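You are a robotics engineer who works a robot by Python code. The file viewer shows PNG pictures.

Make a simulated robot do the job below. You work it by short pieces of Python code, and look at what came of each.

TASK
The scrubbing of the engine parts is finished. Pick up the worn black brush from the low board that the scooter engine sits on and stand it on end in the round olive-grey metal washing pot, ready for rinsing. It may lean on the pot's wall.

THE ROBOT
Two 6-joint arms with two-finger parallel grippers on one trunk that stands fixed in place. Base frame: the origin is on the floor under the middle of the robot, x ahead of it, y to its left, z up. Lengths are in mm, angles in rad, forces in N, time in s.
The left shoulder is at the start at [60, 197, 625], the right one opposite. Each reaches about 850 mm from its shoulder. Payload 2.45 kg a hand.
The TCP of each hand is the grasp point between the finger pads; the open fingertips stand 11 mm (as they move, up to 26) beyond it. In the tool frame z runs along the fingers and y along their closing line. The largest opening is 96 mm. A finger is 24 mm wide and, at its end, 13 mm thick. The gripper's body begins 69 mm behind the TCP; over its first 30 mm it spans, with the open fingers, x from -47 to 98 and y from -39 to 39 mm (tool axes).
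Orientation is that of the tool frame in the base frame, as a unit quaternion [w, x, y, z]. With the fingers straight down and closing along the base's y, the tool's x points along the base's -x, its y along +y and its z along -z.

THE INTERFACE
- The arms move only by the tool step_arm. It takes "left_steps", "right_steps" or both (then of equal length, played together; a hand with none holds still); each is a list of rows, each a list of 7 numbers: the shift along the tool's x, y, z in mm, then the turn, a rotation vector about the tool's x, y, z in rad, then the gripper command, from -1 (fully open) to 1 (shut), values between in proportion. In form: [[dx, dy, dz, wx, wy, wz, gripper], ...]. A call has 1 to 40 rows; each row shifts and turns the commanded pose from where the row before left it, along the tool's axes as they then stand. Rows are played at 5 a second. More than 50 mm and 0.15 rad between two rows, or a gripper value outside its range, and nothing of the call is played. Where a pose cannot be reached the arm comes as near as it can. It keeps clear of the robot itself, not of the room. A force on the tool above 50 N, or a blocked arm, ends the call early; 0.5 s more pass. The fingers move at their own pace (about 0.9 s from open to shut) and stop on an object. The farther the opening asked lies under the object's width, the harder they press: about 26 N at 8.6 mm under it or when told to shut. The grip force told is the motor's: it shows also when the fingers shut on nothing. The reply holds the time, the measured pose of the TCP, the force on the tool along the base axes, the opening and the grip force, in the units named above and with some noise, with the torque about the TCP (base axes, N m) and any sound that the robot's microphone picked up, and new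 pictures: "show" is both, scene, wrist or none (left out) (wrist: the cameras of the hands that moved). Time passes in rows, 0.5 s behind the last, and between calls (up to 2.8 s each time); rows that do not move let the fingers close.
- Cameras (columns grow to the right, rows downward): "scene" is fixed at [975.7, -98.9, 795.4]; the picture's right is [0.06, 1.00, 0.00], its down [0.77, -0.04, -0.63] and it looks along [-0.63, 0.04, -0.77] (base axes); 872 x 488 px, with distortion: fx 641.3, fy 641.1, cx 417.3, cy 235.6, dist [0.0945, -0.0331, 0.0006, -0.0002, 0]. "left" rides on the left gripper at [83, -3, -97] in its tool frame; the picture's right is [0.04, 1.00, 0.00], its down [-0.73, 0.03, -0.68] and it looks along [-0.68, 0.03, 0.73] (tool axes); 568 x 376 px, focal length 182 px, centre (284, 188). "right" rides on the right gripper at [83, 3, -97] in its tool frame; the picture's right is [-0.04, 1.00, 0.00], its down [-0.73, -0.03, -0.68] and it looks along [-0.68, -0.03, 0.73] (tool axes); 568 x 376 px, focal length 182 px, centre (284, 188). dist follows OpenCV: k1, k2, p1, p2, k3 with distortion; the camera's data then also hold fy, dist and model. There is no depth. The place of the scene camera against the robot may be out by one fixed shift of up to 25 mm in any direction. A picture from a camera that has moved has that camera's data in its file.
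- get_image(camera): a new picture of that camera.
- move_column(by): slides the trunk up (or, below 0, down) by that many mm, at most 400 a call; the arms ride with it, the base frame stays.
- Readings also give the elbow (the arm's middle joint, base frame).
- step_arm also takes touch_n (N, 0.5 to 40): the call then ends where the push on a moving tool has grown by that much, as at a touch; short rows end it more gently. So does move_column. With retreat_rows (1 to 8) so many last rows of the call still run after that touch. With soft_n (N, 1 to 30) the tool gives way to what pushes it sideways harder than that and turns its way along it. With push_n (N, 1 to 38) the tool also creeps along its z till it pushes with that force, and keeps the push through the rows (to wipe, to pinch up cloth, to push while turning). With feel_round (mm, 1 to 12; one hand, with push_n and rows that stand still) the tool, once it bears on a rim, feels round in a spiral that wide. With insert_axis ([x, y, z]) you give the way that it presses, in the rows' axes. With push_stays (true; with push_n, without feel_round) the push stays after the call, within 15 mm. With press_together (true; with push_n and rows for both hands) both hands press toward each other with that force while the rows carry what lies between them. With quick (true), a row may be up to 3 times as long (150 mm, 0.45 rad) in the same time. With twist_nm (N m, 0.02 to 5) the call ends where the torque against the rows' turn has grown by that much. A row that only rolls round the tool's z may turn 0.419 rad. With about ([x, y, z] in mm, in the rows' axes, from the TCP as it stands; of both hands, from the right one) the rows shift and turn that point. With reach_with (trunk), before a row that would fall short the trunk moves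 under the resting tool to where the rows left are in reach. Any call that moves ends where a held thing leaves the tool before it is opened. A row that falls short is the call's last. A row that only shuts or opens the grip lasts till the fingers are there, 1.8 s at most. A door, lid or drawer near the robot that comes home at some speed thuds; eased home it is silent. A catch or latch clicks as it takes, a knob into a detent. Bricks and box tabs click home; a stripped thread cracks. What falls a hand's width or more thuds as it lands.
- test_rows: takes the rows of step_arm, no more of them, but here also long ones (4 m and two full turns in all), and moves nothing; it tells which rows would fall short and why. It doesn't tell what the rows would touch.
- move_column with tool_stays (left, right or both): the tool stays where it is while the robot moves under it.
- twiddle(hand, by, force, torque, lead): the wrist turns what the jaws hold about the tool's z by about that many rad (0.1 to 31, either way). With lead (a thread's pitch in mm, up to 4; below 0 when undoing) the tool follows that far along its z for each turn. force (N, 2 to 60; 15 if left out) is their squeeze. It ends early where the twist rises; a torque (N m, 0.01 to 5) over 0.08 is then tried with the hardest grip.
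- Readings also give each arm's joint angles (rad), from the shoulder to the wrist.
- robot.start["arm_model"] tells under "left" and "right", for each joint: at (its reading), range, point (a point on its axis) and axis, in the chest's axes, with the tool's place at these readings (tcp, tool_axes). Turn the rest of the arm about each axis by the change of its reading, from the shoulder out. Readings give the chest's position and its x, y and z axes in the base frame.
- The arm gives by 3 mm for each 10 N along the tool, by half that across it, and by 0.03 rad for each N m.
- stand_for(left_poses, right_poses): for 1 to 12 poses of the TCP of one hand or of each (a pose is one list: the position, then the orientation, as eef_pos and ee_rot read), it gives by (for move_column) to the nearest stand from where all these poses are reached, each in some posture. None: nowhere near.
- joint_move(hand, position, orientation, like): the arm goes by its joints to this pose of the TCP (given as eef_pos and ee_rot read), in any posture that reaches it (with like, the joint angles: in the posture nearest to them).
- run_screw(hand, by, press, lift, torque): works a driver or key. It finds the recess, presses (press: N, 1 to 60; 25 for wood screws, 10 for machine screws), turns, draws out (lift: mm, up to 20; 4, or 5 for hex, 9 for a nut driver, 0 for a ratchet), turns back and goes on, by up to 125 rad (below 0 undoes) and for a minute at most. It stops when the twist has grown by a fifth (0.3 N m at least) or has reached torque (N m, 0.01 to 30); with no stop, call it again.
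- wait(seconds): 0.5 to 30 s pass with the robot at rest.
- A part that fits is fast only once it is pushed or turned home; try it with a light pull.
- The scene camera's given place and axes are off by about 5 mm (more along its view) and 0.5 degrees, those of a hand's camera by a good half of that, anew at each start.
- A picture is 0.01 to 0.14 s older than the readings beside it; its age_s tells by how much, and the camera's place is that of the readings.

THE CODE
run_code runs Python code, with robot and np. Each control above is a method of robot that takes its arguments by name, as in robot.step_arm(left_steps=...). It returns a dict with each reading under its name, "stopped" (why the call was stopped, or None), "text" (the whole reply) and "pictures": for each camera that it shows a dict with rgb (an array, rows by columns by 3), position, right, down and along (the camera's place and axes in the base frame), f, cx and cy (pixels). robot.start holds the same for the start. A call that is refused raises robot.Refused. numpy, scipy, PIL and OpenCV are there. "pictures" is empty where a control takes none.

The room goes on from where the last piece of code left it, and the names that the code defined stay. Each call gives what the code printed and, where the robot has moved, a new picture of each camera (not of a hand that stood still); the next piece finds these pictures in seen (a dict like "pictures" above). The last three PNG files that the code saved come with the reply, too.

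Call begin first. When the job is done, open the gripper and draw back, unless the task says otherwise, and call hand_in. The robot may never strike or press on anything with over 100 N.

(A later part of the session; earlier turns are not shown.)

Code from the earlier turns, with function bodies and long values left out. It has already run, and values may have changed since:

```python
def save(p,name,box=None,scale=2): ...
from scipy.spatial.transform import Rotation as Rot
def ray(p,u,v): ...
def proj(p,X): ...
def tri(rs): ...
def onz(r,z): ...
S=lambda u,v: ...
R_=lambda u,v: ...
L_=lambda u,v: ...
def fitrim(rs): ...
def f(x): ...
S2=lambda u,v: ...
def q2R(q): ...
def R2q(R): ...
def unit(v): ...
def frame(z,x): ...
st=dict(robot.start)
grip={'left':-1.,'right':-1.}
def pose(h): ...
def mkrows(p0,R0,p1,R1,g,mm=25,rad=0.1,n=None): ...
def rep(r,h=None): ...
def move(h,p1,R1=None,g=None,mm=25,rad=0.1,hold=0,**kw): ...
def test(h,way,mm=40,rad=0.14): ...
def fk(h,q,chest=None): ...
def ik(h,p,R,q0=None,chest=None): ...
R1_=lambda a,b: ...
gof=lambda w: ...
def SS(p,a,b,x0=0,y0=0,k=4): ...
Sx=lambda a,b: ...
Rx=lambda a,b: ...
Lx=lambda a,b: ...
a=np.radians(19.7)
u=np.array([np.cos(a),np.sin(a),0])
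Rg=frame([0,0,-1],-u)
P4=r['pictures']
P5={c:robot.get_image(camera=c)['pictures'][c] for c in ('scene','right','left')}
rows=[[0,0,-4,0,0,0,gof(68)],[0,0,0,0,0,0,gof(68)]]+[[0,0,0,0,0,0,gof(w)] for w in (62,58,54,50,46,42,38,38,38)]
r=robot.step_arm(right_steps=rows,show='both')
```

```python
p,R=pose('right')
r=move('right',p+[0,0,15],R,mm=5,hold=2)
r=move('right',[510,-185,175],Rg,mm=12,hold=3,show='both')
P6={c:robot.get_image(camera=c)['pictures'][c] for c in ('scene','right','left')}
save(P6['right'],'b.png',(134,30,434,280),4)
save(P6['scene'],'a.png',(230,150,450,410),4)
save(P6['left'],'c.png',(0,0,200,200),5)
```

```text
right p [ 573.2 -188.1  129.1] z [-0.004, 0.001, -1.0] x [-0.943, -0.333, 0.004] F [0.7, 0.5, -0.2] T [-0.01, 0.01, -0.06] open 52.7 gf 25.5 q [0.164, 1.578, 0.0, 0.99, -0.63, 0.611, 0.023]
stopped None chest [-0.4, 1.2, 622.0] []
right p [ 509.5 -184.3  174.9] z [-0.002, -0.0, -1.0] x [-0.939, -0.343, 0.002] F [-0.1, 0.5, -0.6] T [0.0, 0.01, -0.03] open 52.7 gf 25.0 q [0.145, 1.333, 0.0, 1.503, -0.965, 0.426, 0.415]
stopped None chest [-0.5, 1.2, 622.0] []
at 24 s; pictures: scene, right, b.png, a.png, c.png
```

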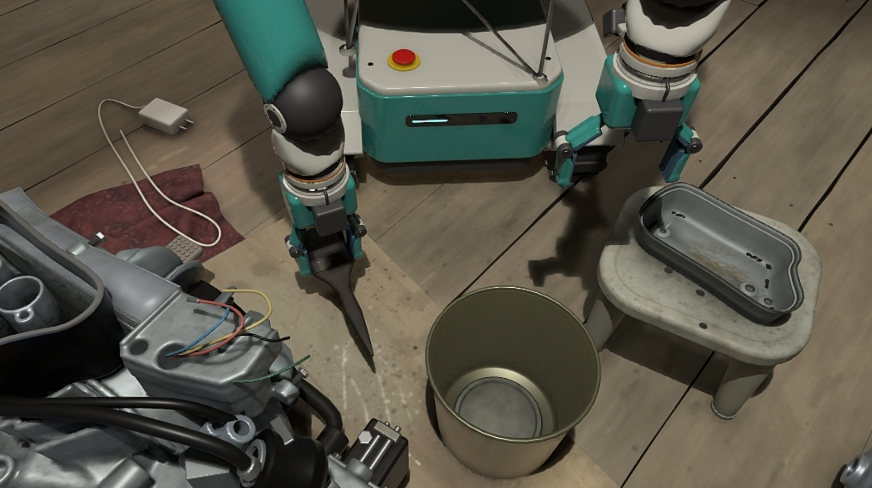

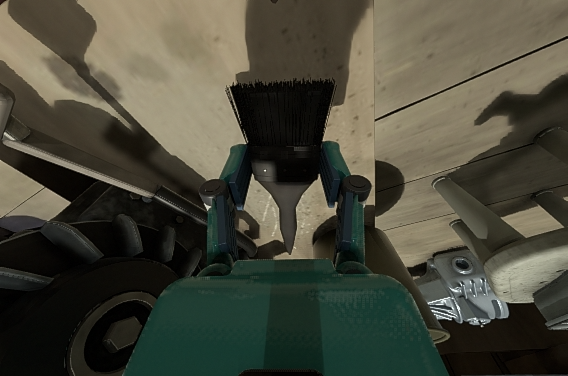

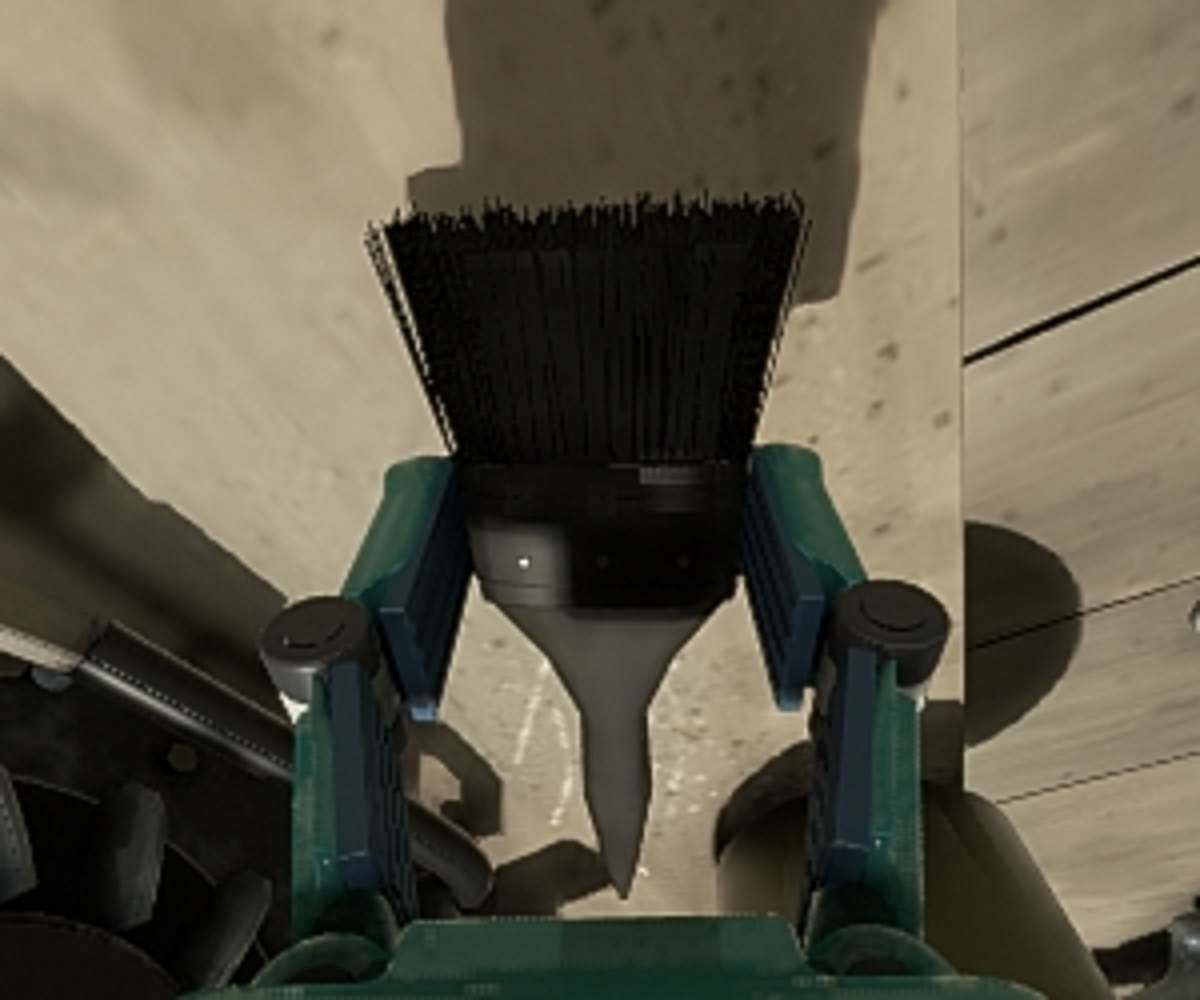

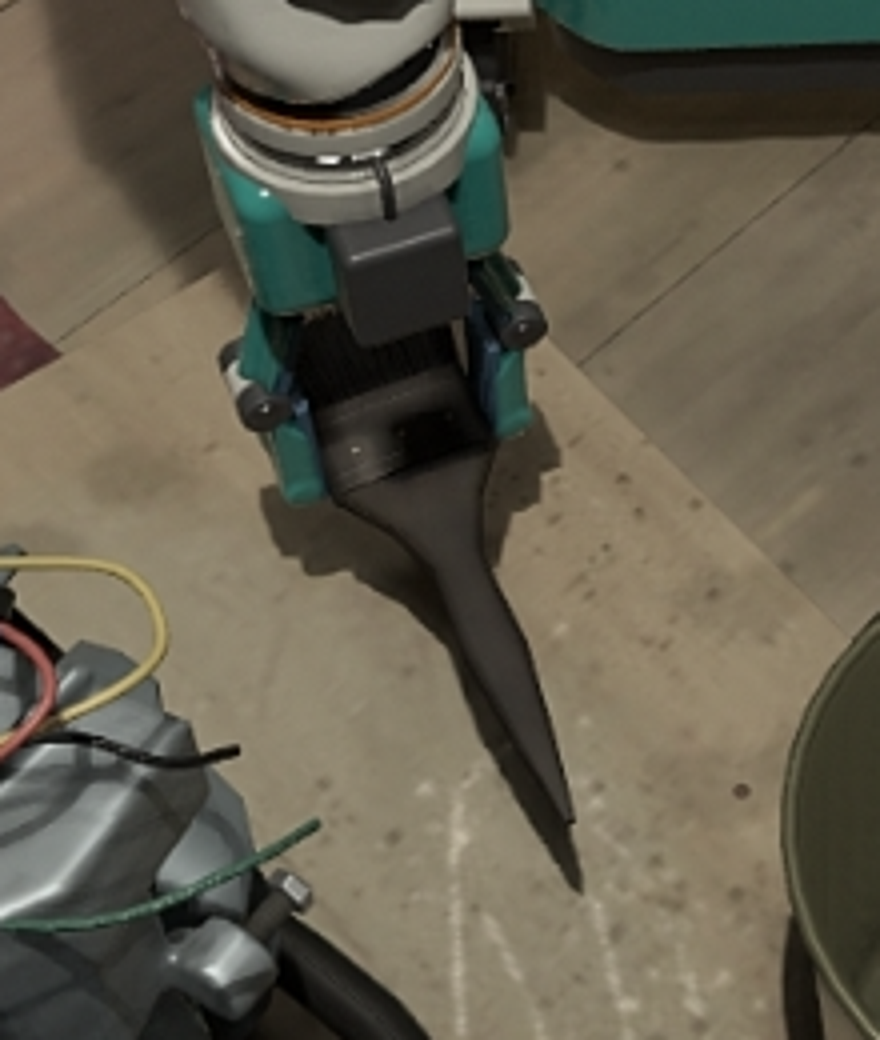

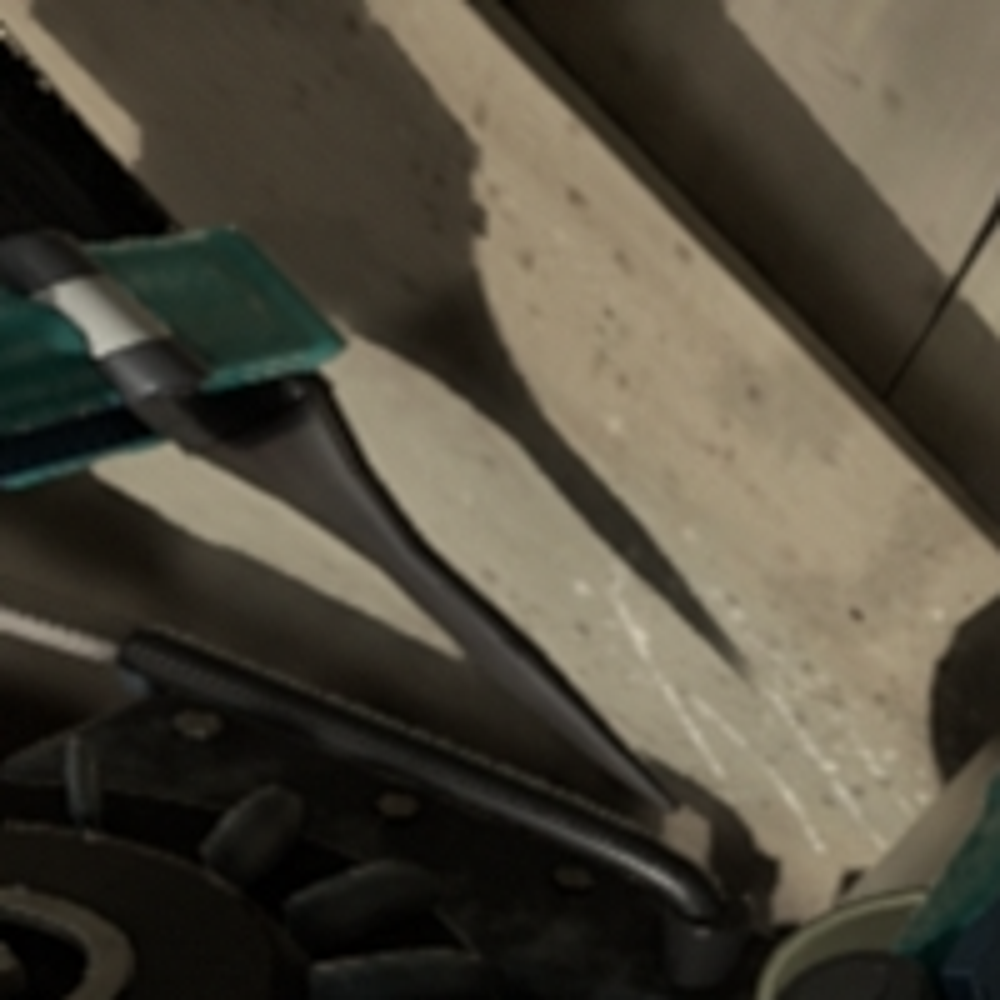

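```python
def pathq(h,way,q0=None,p0=None,R0=None,n=8):
    if p0 is None: p0,R0=pose(h)
    q=st[h+'_joint angles'] if q0 is None else q0; Q=[];E=0
    for p1,R1 in way:
        rv=Rot.from_matrix(R0.T@R1).as_rotvec()
        for i in range(1,n+1):
            q,e=ik(h,p0+(np.array(p1)-p0)*i/n,R0@Rot.from_rotvec(rv*i/n).as_matrix(),q);Q.append(q);E=max(E,e)
        p0,R0=np.array(p1,float),R1
    return np.array(Q),E
def hpose(psi,el,rho):
    psi,el,rho=np.radians([psi,el,rho])
    uu=np.array([np.cos(psi)*np.cos(el),np.sin(psi)*np.cos(el),np.sin(el)])
    z=unit(np.array([0,0,-1.])+uu*uu[2]); z=Rot.from_rotvec(uu*rho).apply(z)
    return uu,frame(z,-uu)
H=np.array([520,-90,330.])
for psi,el,rho in [(90,45,0),(90,45,-20),(90,45,-35),(100,45,-20),(110,40,-20),(100,35,-20),(100,55,-30),(115,50,-30)]:
    uu,Rr=hpose(psi,el,rho)
    Q,E=pathq('right',[([480,-160,320],Rg),(H,Rr)],n=6)
    xl=Rr[:,1]*(-1 if Rr[0,1]>0 else 1)
    Rl=frame(-uu,xl)
    Q2,E2=pathq('left',[(H+uu*220+Rr[:,2]*22,Rl),(H+uu*125+Rr[:,2]*22,Rl)],n=6)
    print(psi,el,rho,'zr',np.round(Rr[:,2],2).tolist(),'R',Q[-1].tolist(),np.abs(Q[:,5]).min(),E,'L',Q2[-1].tolist(),np.abs(Q2[:,5]).min(),E2)
```

```text
90 45 0 zr [0.0, 0.71, -0.71] R [0.2, 1.08, 0.0, 1.6, 0.71, 0.69, -2.38] 0.22 0 L [-0.01, 0.96, 0.0, 1.69, 0.78, 0.65, -0.66] 0.57 0
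90 45 -20 zr [0.34, 0.66, -0.66] R [0.23, 1.01, 0.0, 1.93, -1.43, -0.49, -0.24] 0.09 0 L [-0.01, 0.97, 0.0, 1.65, 0.76, 0.66, -0.98] 0.53 0
90 45 -35 zr [0.57, 0.58, -0.58] R [-0.1, 0.96, 0.0, 2.09, -2.86, 0.46, 1.65] 0.22 90.6 L [-0.02, 0.98, 0.0, 1.63, 0.74, 0.67, -1.22] 0.5 0
100 45 -20 zr [0.22, 0.71, -0.66] R [0.24, 1.03, 0.0, 1.81, -1.88, -0.53, 0.07] 0.04 0 L [-0.02, 0.9, 0.0, 1.86, 1.08, 0.48, -1.18] 0.43 0
110 40 -20 zr [0.11, 0.68, -0.72] R [0.2, 1.03, 0.0, 1.73, -2.21, -0.54, 0.28] 0.07 0 L [0.02, 0.89, 0.0, 2.06, 1.75, 0.49, -1.77] 0.27 0
100 35 -20 zr [0.24, 0.59, -0.77] R [0.16, 0.98, 0.0, 1.88, -1.8, -0.34, 0.0] 0.06 0 L [0.1, 0.98, 0.0, 1.85, 1.28, 0.64, -1.49] 0.4 0
100 55 -30 zr [0.37, 0.79, -0.5] R [0.32, 1.09, 0.0, 1.87, -1.52, -0.72, -0.28] 0.1 0 L [-0.15, 0.86, 0.0, 1.8, 0.62, 0.41, -0.79] 0.41 0
115 50 -30 zr [0.17, 0.81, -0.56] R [0.29, 1.09, 0.0, 1.71, -1.99, -0.71, 0.01] 0.06 0 L [-0.14, 0.81, 0.0, 2.07, 1.82, 0.26, -1.79] 0.23 0
at 24 s; pictures: none, as the robot has not moved
```

```python
uu,Rr=hpose(90,45,5)
H=np.array([525,-90,330.])
xl=Rr[:,1]*(-1 if Rr[0,1]>0 else 1);Rl=frame(-uu,xl)
Lw=H+uu*250+Rr[:,2]*23
print(Lw,Rl)
_,Rmid=hpose(70,10,8)
Q,E=pathq('right',[([500,-160,310],Rg),([520,-120,325],Rmid),(H,Rr)],n=5);print(np.round(Q,2).tolist(),E)
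test('left',[(Lw,Rl)]);test('right',[([500,-160,310],Rg),([520,-120,325],Rmid),(H,Rr)])
r=move('left',Lw,Rl,mm=15,rad=0.09,hold=2)
r=move('right',[500,-160,310],Rg,mm=15,hold=2,show='both')
```

```text
[523.  103.  490.6] [[-1.  -0.1 -0. ]
 [-0.1  0.7 -0.7]
 [ 0.1 -0.7 -0.7]]
[[0.12, 1.27, 0.0, 1.56, -0.93, 0.44, 0.41], [0.09, 1.2, 0.0, 1.62, -0.9, 0.45, 0.41], [0.06, 1.13, 0.0, 1.68, -0.86, 0.47, 0.4], [0.03, 1.06, 0.0, 1.72, -0.82, 0.49, 0.38], [-0.0, 1.0, 0.0, 1.76, -0.77, 0.52, 0.36], [-0.0, 0.99, 0.0, 1.74, -0.67, 0.5, 0.09], [0.0, 1.0, 0.0, 1.72, -0.56, 0.5, -0.19], [0.0, 1.0, 0.0, 1.69, -0.45, 0.52, -0.48], [0.0, 1.01, 0.0, 1.65, -0.34, 0.55, -0.76], [0.0, 1.03, 0.0, 1.6, -0.25, 0.6, -1.01], [0.04, 1.02, 0.0, 1.6, -0.05, 0.57, -1.29], [0.08, 1.03, 0.0, 1.6, 0.16, 0.58, -1.58], [0.12, 1.05, 0.0, 1.57, 0.34, 0.63, -1.85], [0.16, 1.08, 0.0, 1.53, 0.48, 0.71, -2.07], [0.19, 1.12, 0.0, 1.48, 0.58, 0.81, -2.24]] 0
2 every row is in reach
7 every row is in reach
left p [521.3 104.  490.9] z [0.003, -0.707, -0.708] x [-0.996, -0.062, 0.058] F [0.0, 0.1, 0.6] T [-0.01, -0.02, -0.02] open 95.9 gf 0.1 q [0.108, 0.71, 0.0, 1.691, 0.576, 0.874, -0.428]
stopped None chest [-0.5, 1.2, 622.0] []
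right p [ 496.5 -160.4  309.3] z [-0.002, -0.002, -1.0] x [-0.942, -0.335, 0.002] F [0.7, -0.7, -0.6] T [-0.01, -0.01, 0.0] open 52.7 gf 25.7 q [-0.009, 0.995, 0.0, 1.772, -0.78, 0.511, 0.38]
stopped None chest [-0.5, 1.2, 622.0] []
at 30 s; pictures: scene, right, left
```

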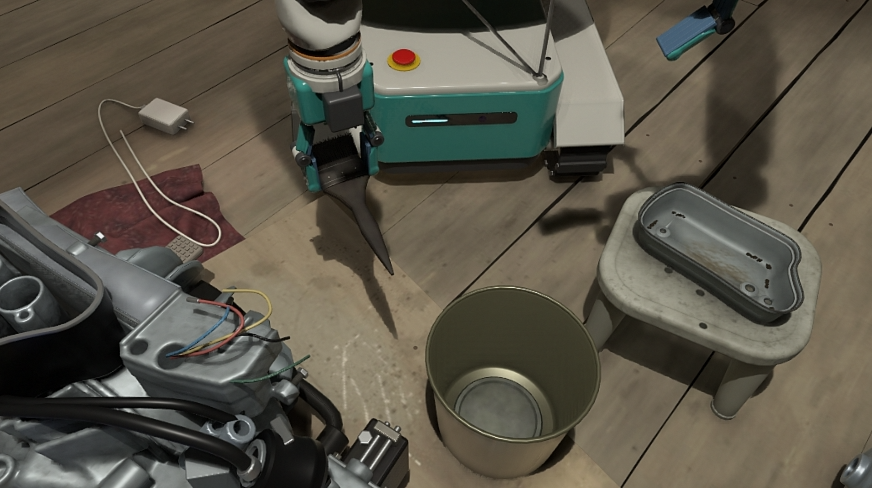

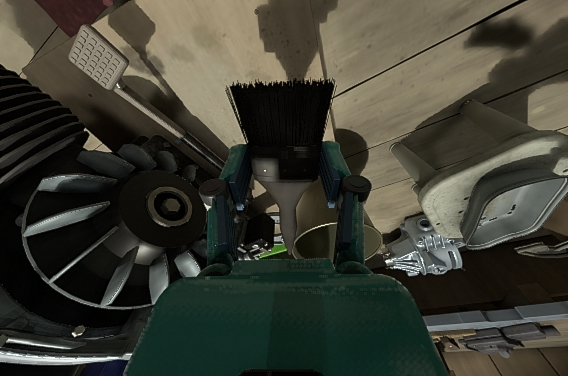

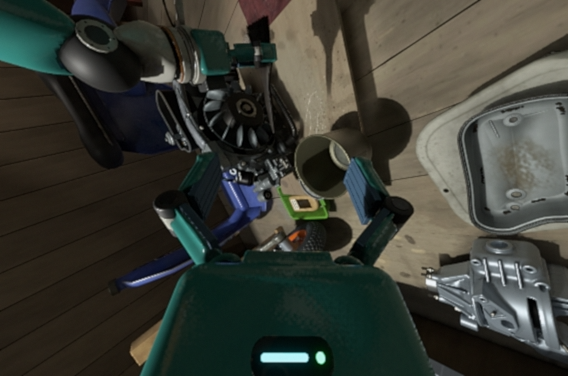

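```python
r=move('right',[520,-120,325],Rmid,mm=15,rad=0.09,hold=2)
r=move('right',H,Rr,mm=15,rad=0.07,hold=3)
P7={c:robot.get_image(camera=c)['pictures'][c] for c in ('scene','right','left')}
save(P7['left'],'c.png',(134,0,434,280),4)
save(P7['scene'],'a.png',(300,0,760,260),3)
```

```text
right p [ 523.2 -120.1  324.9] z [-0.071, 0.217, -0.974] x [-0.339, -0.923, -0.181] F [0.2, 0.0, 0.0] T [0.0, -0.01, 0.01] open 52.7 gf 25.8 q [0.003, 1.028, 0.0, 1.592, -0.232, 0.602, -1.026]
stopped None chest [-0.5, 1.2, 622.0] []
right p [524.2 -90.3 329.2] z [-0.089, 0.701, -0.707] x [0.001, -0.71, -0.704] F [-0.8, 0.1, -0.9] T [-0.01, -0.03, -0.04] open 52.7 gf 25.7 q [0.192, 1.115, 0.0, 1.492, 0.579, 0.805, -2.246]
stopped None chest [-0.5, 1.2, 622.0] []
at 35 s; pictures: scene, right, c.png, a.png
```

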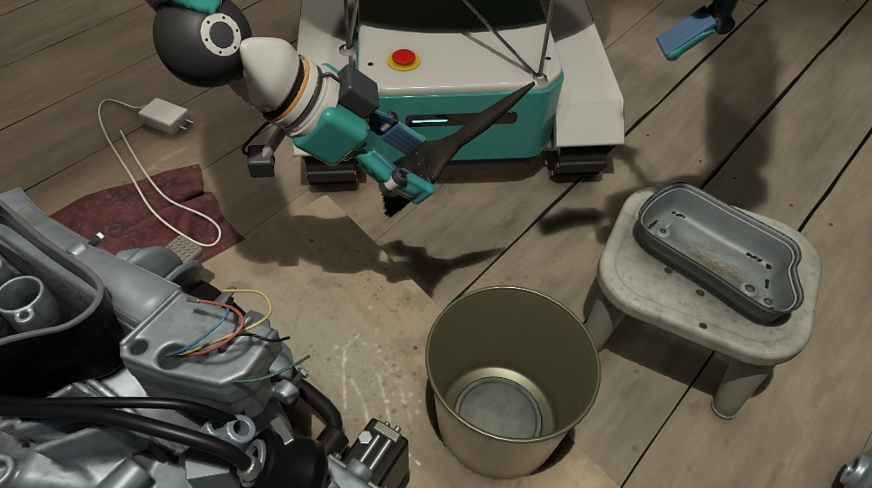

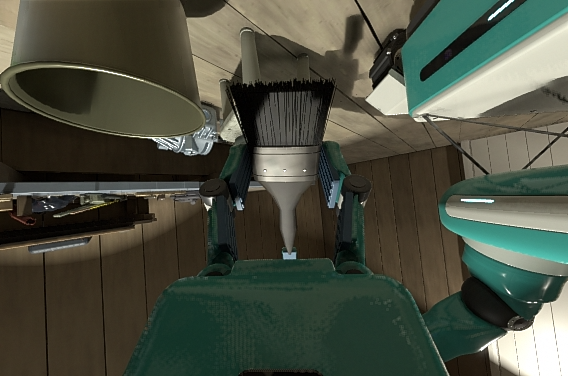

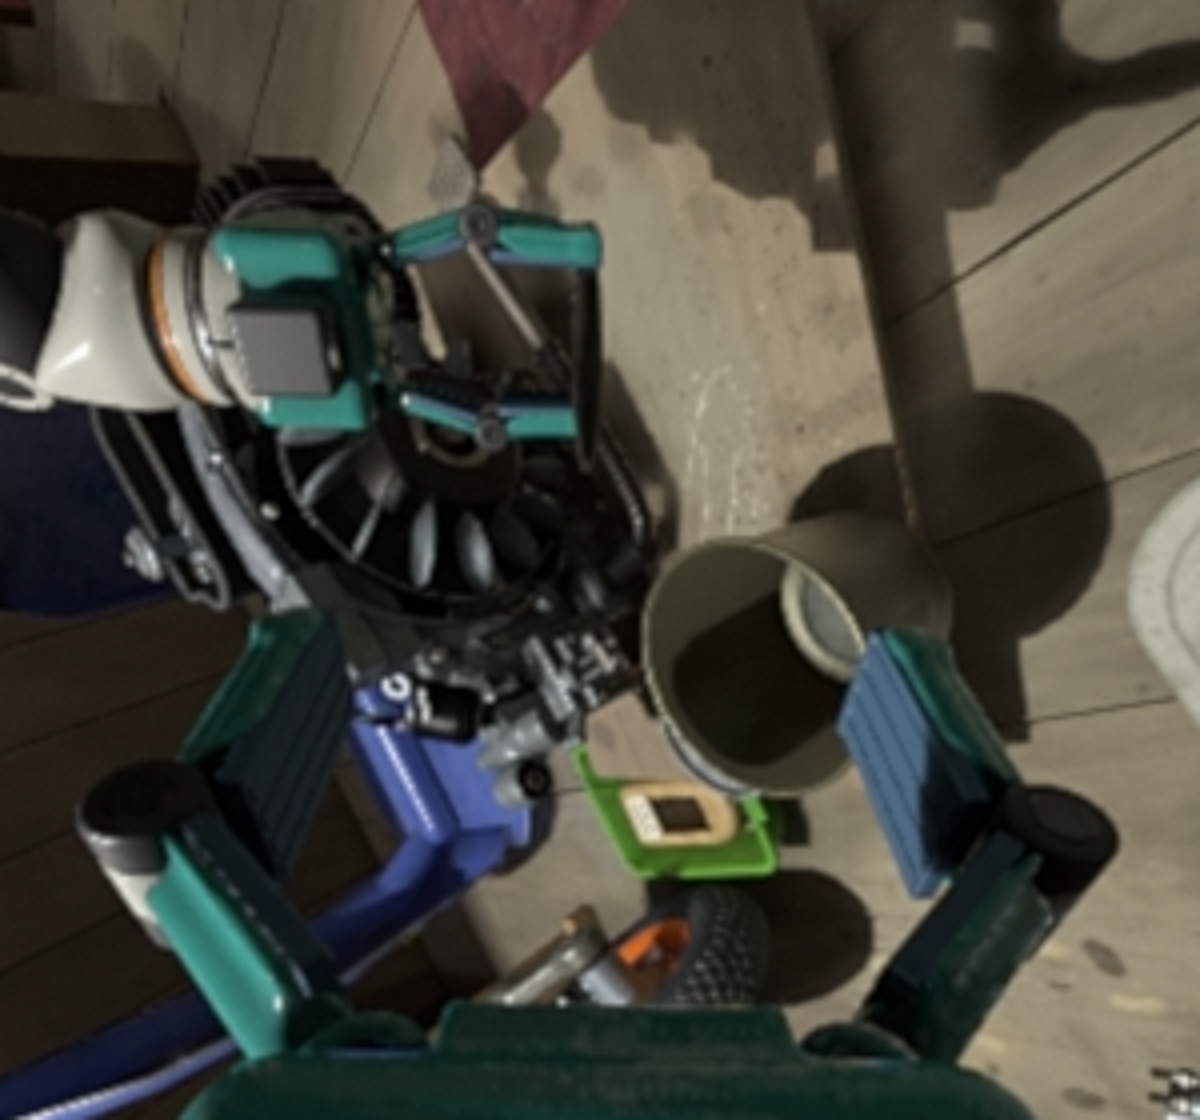

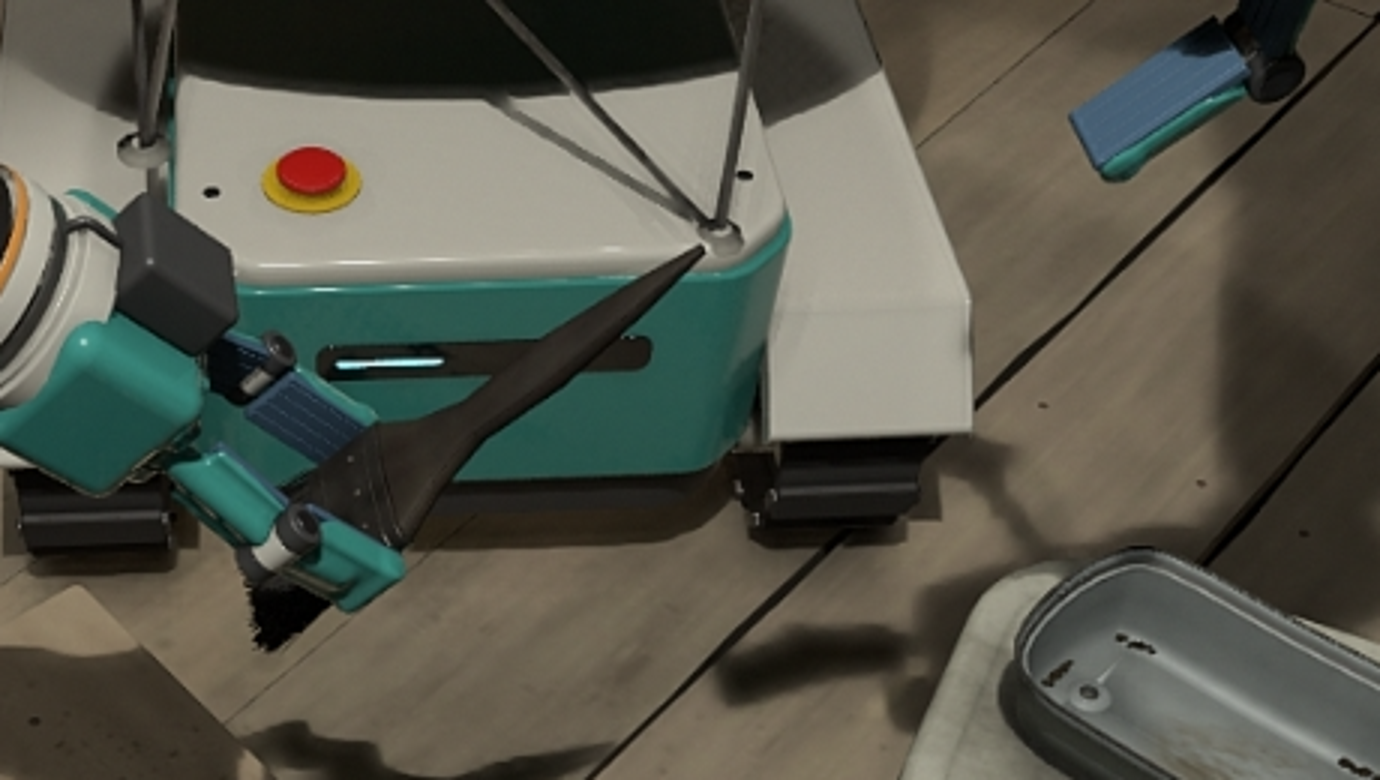

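```python
pr,RR=pose('right')
X,e=tri([SS(P7['scene'],703,247,300,0,3),SS(P7['left'],585,468,134,0),ray(P7['right'],289.5,254)])
print(X,e,'in right tool',RR.T@(X-pr))
uu=-RR[:,0];xl=RR[:,1]*(-1 if RR[0,1]>0 else 1);Rl=frame(-uu,xl)
r=move('left',pr+uu*182+RR[:,2]*23,Rl,g=gof(44),mm=10,hold=4)
P8={c:robot.get_image(camera=c)['pictures'][c] for c in ('scene','right','left')}
save(P8['left'],'c.png',(184,30,384,250),5)
save(P8['scene'],'a.png',(350,0,700,240),4)
save(P8['right'],'b.png',(214,140,364,290),6)
```

```text
[520.8  25.9 416.7] [2.5 2.5 0.6] in right tool [-144.2    1.4   19.8]
left p [523.2  54.8 443.4] z [0.001, -0.711, -0.703] x [-0.996, -0.061, 0.06] F [-0.8, 0.4, 0.0] T [0.01, 0.0, 0.02] open 44.5 gf 0.0 q [0.047, 0.836, 0.0, 1.705, 0.682, 0.744, -0.503]
stopped None chest [-0.5, 1.2, 622.0] []
at 38 s; pictures: scene, left, c.png, a.png, b.png
```

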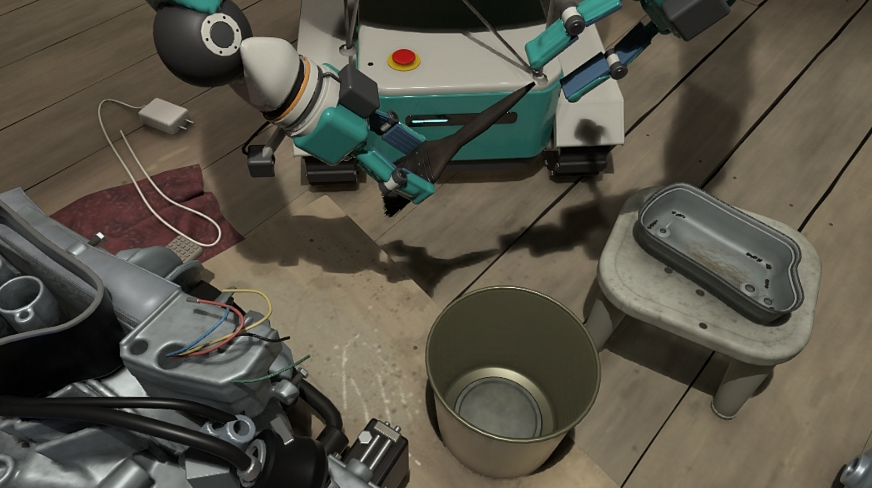

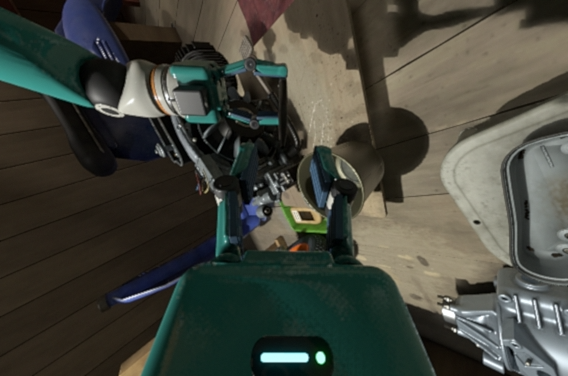

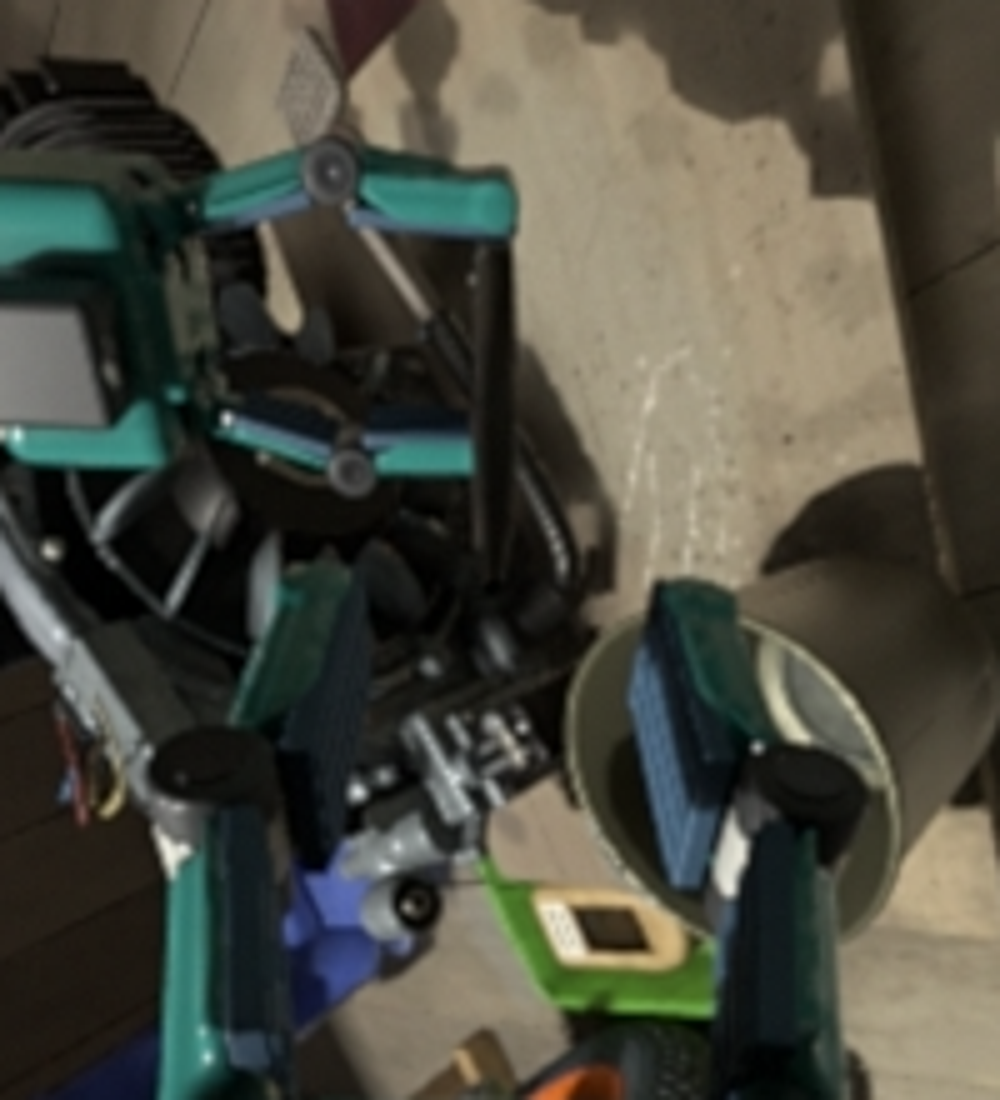

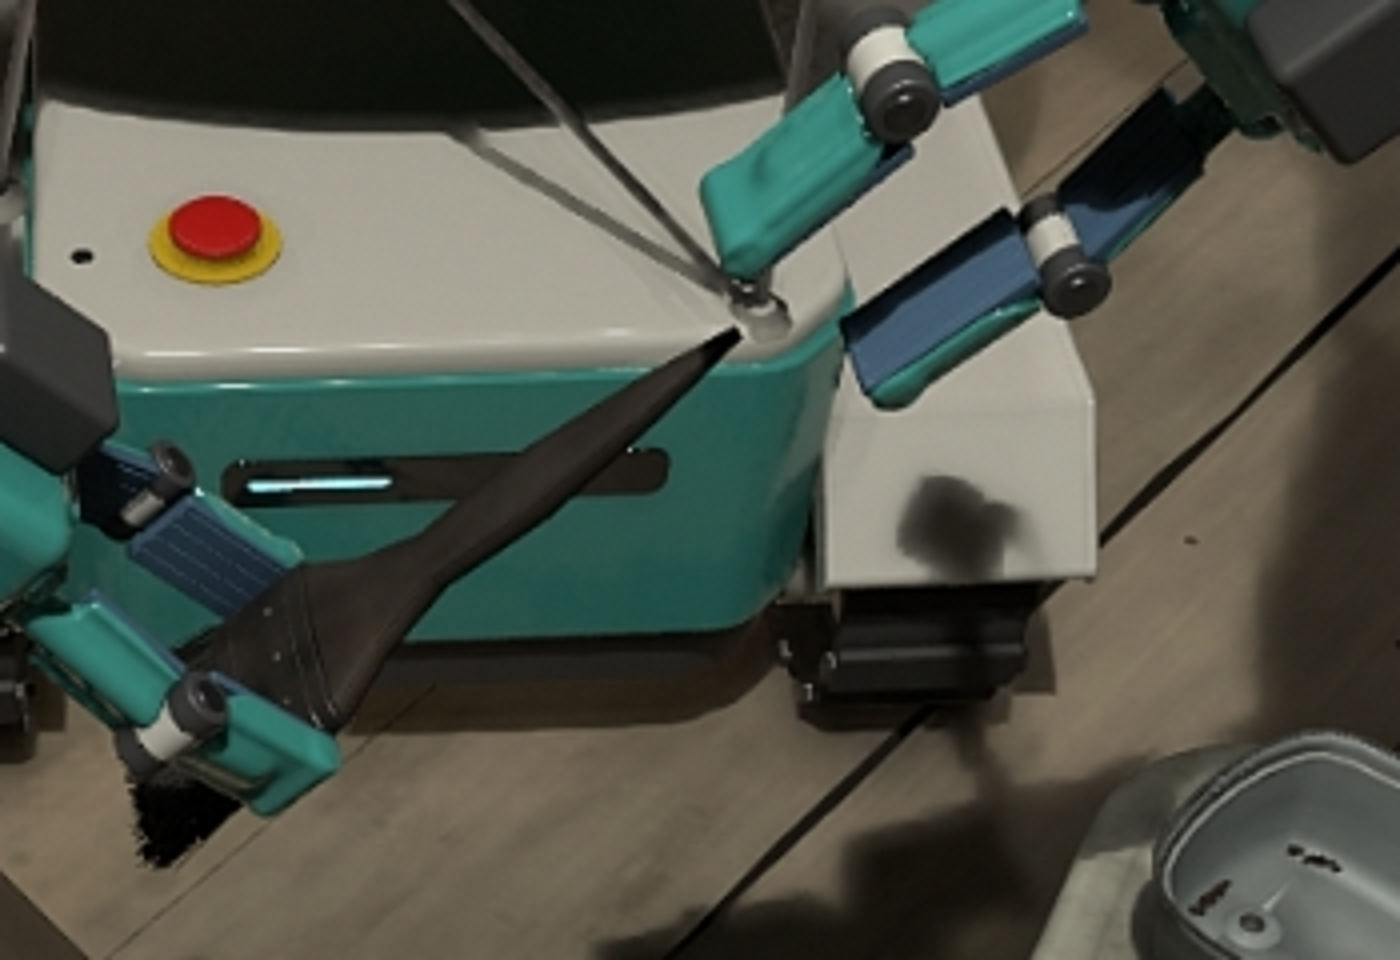

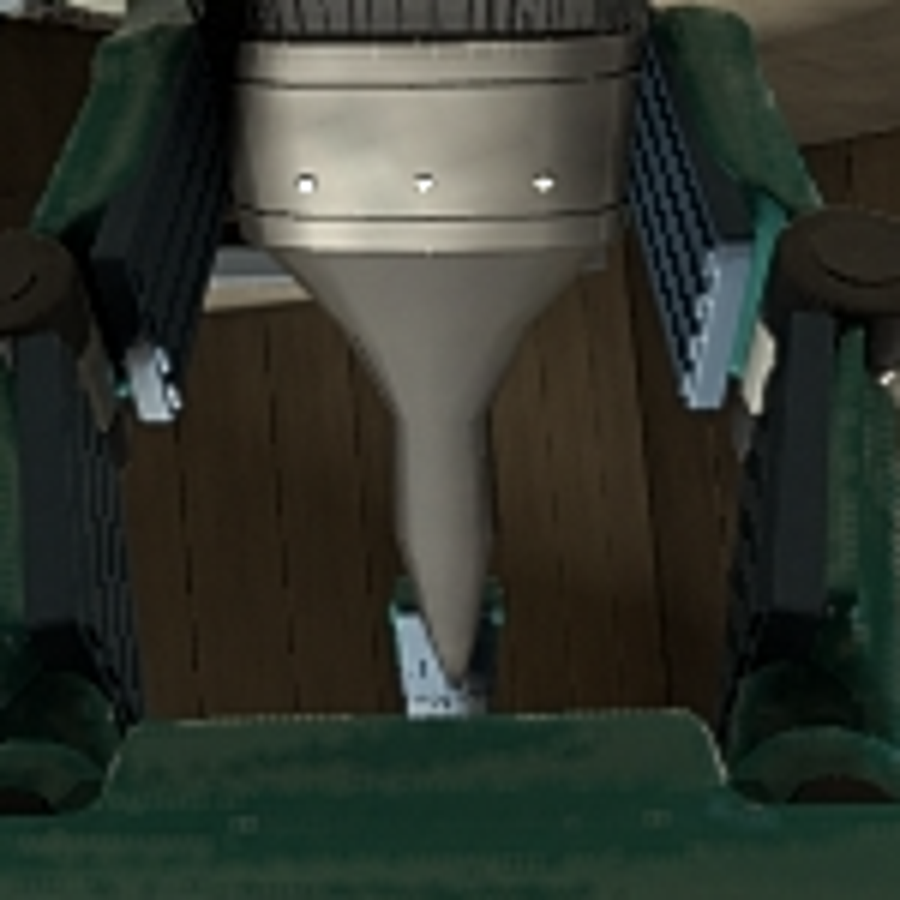

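```python
r=move('left',pr+uu*118+RR[:,2]*21,Rl,mm=6,hold=3,touch_n=3)
P9={c:robot.get_image(camera=c)['pictures'][c] for c in ('scene','right','left')}
save(P9['left'],'c.png',(184,50,384,270),5)
save(P9['scene'],'a.png',(350,0,700,240),4)
save(P9['right'],'b.png',(214,140,364,290),6)
```

```text
left p [521.7   6.4 396.7] z [0.001, -0.71, -0.704] x [-0.995, -0.069, 0.068] F [-0.9, 0.5, 0.6] T [-0.03, 0.03, 0.06] open 44.5 gf 0.1 q [-0.014, 0.977, 0.0, 1.677, 0.796, 0.642, -0.574]
stopped None chest [-0.5, 1.2, 622.0] []
at 41 s; pictures: scene, left, c.png, a.png, b.png
```

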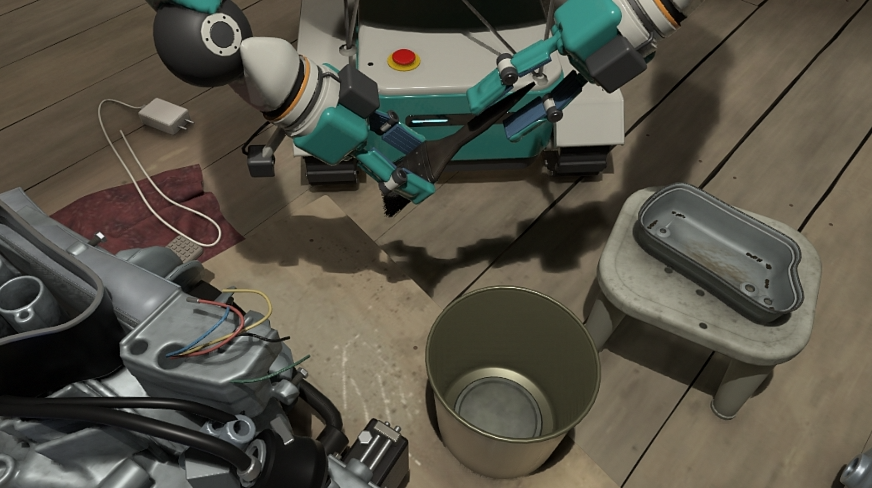

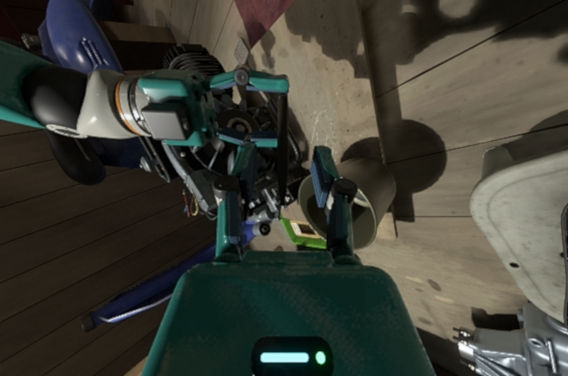

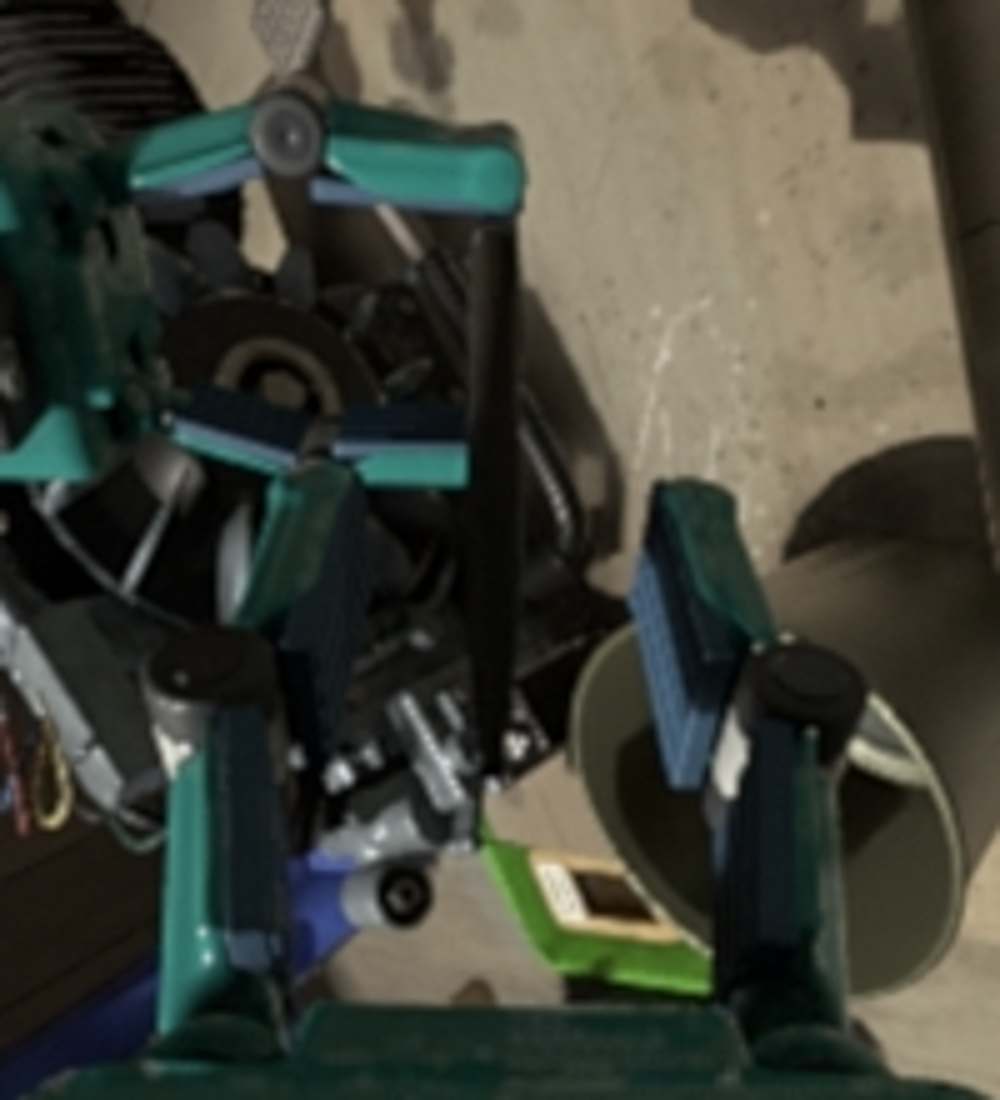

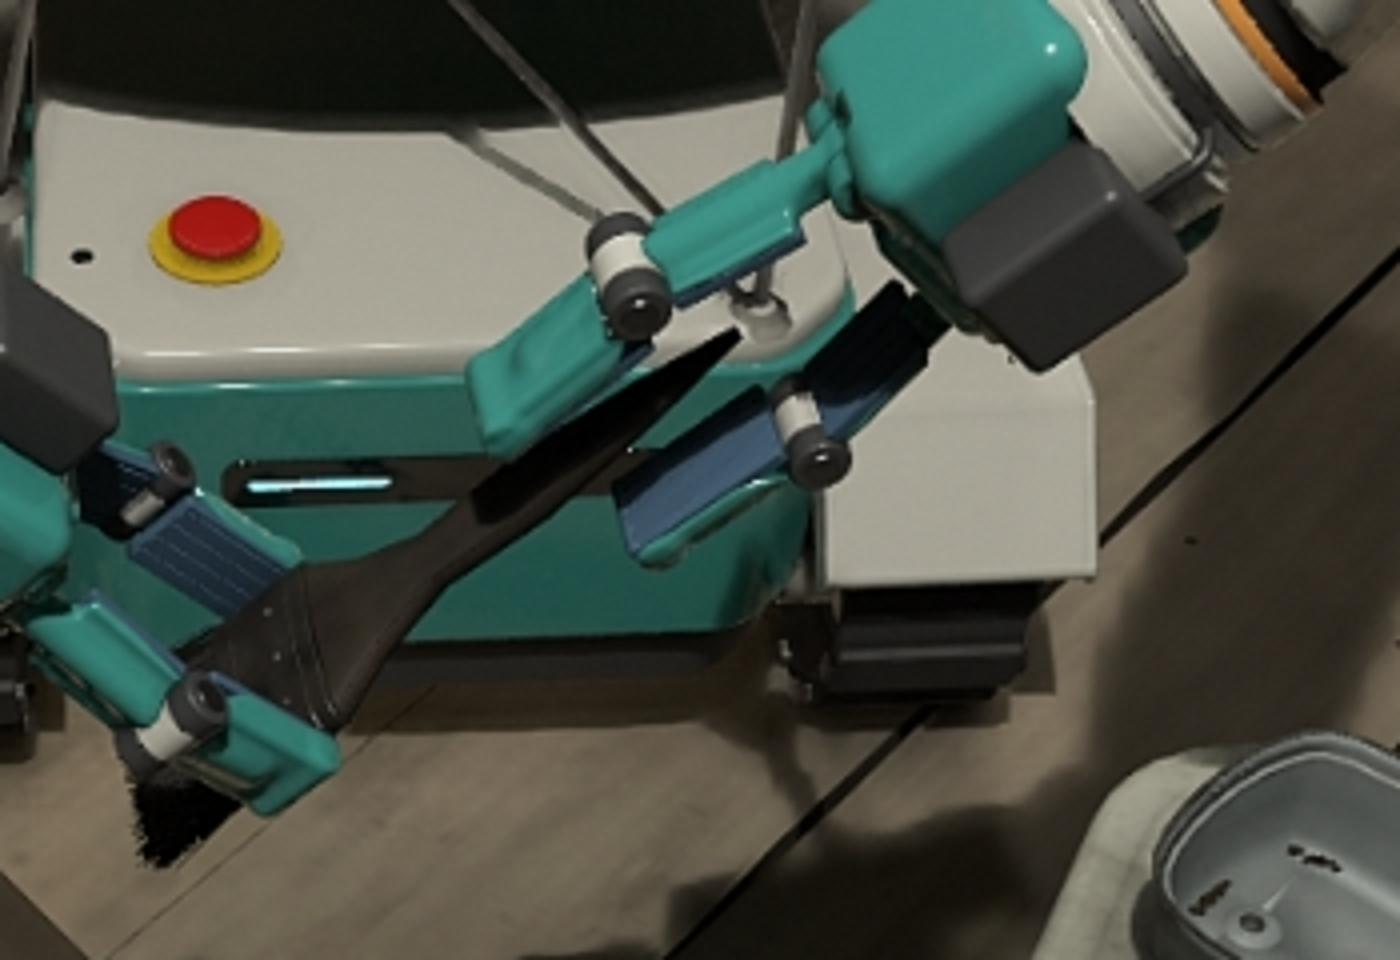

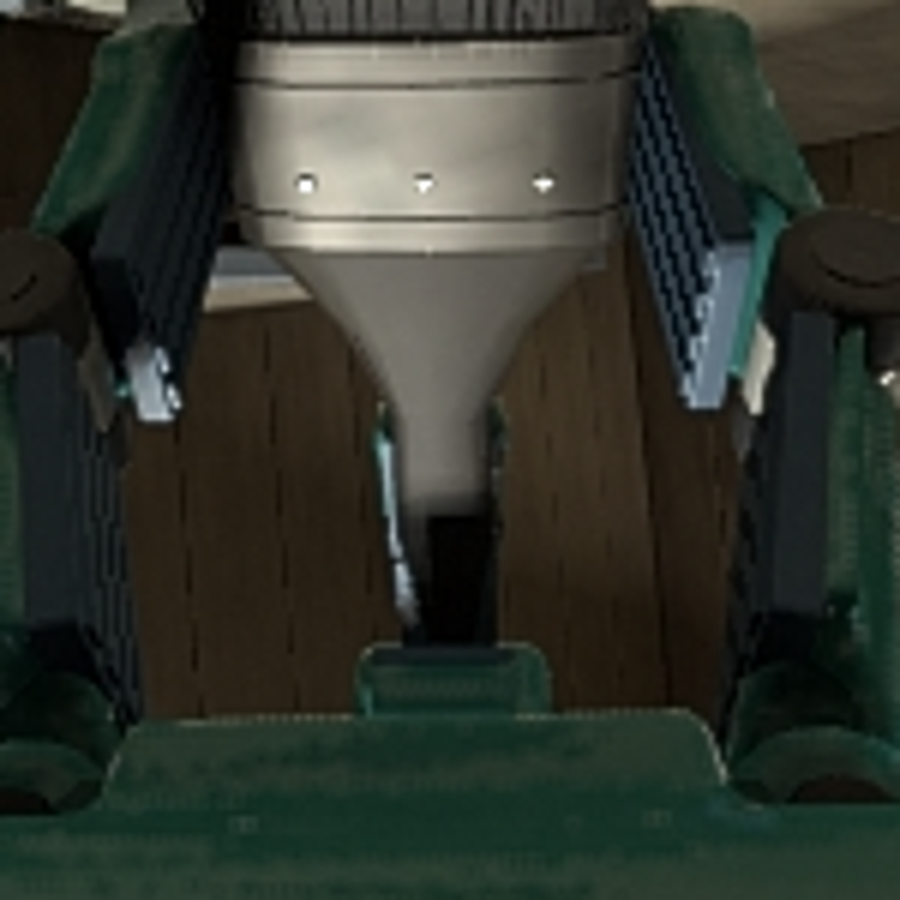

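```python
rows=[[0,-1.5,0,0,0,0,gof(36)]]+[[0,0,0,0,0,0,gof(w)] for w in (28,22,18,18,18)]
r=robot.step_arm(left_steps=rows,show='wrist');st.update(r);rep(r,'left')
save(r['pictures']['left'],'a.png',(234,90,334,230),7)
rows=[[0,0,0,0,0,0,gof(w)] for w in (14,11,8,5,2,0,0,0,0)]
r=robot.step_arm(left_steps=rows,show='both');st.update(r);grip['left']=1.;rep(r);print(r['left_mean force'],r['right_mean force'])
save(r['pictures']['left'],'c.png',(184,50,384,270),5)
save(r['pictures']['scene'],'b.png',(350,0,700,240),4)
```

```text
left p [521.4   6.  398.1] z [-0.0, -0.712, -0.702] x [-0.995, -0.068, 0.07] F [-0.5, -0.5, 0.1] T [0.0, -0.01, -0.01] open 18.3 gf 0.1 q [-0.017, 0.976, 0.0, 1.676, 0.791, 0.644, -0.565]
stopped None chest [-0.5, 1.2, 622.0] []
left p [523.5   5.6 398.4] z [0.001, -0.71, -0.704] x [-0.995, -0.067, 0.067] F [-0.1, 0.7, -0.4] T [0.01, -0.01, 0.0] open 10.1 gf 22.0 q [-0.017, 0.976, 0.0, 1.676, 0.796, 0.642, -0.571]
right p [524.1 -90.2 329.3] z [-0.088, 0.7, -0.708] x [0.002, -0.711, -0.703] F [-0.3, -0.7, -0.4] T [-0.05, 0.01, 0.0] open 52.7 gf 25.4 q [0.19, 1.115, 0.0, 1.494, 0.579, 0.803, -2.246]
stopped None chest [-0.5, 1.2, 622.0] []
[0.4, -0.1, 0.16] [-0.14, 0.18, -0.23]
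at 45 s; pictures: scene, left, a.png, c.png, b.png
```

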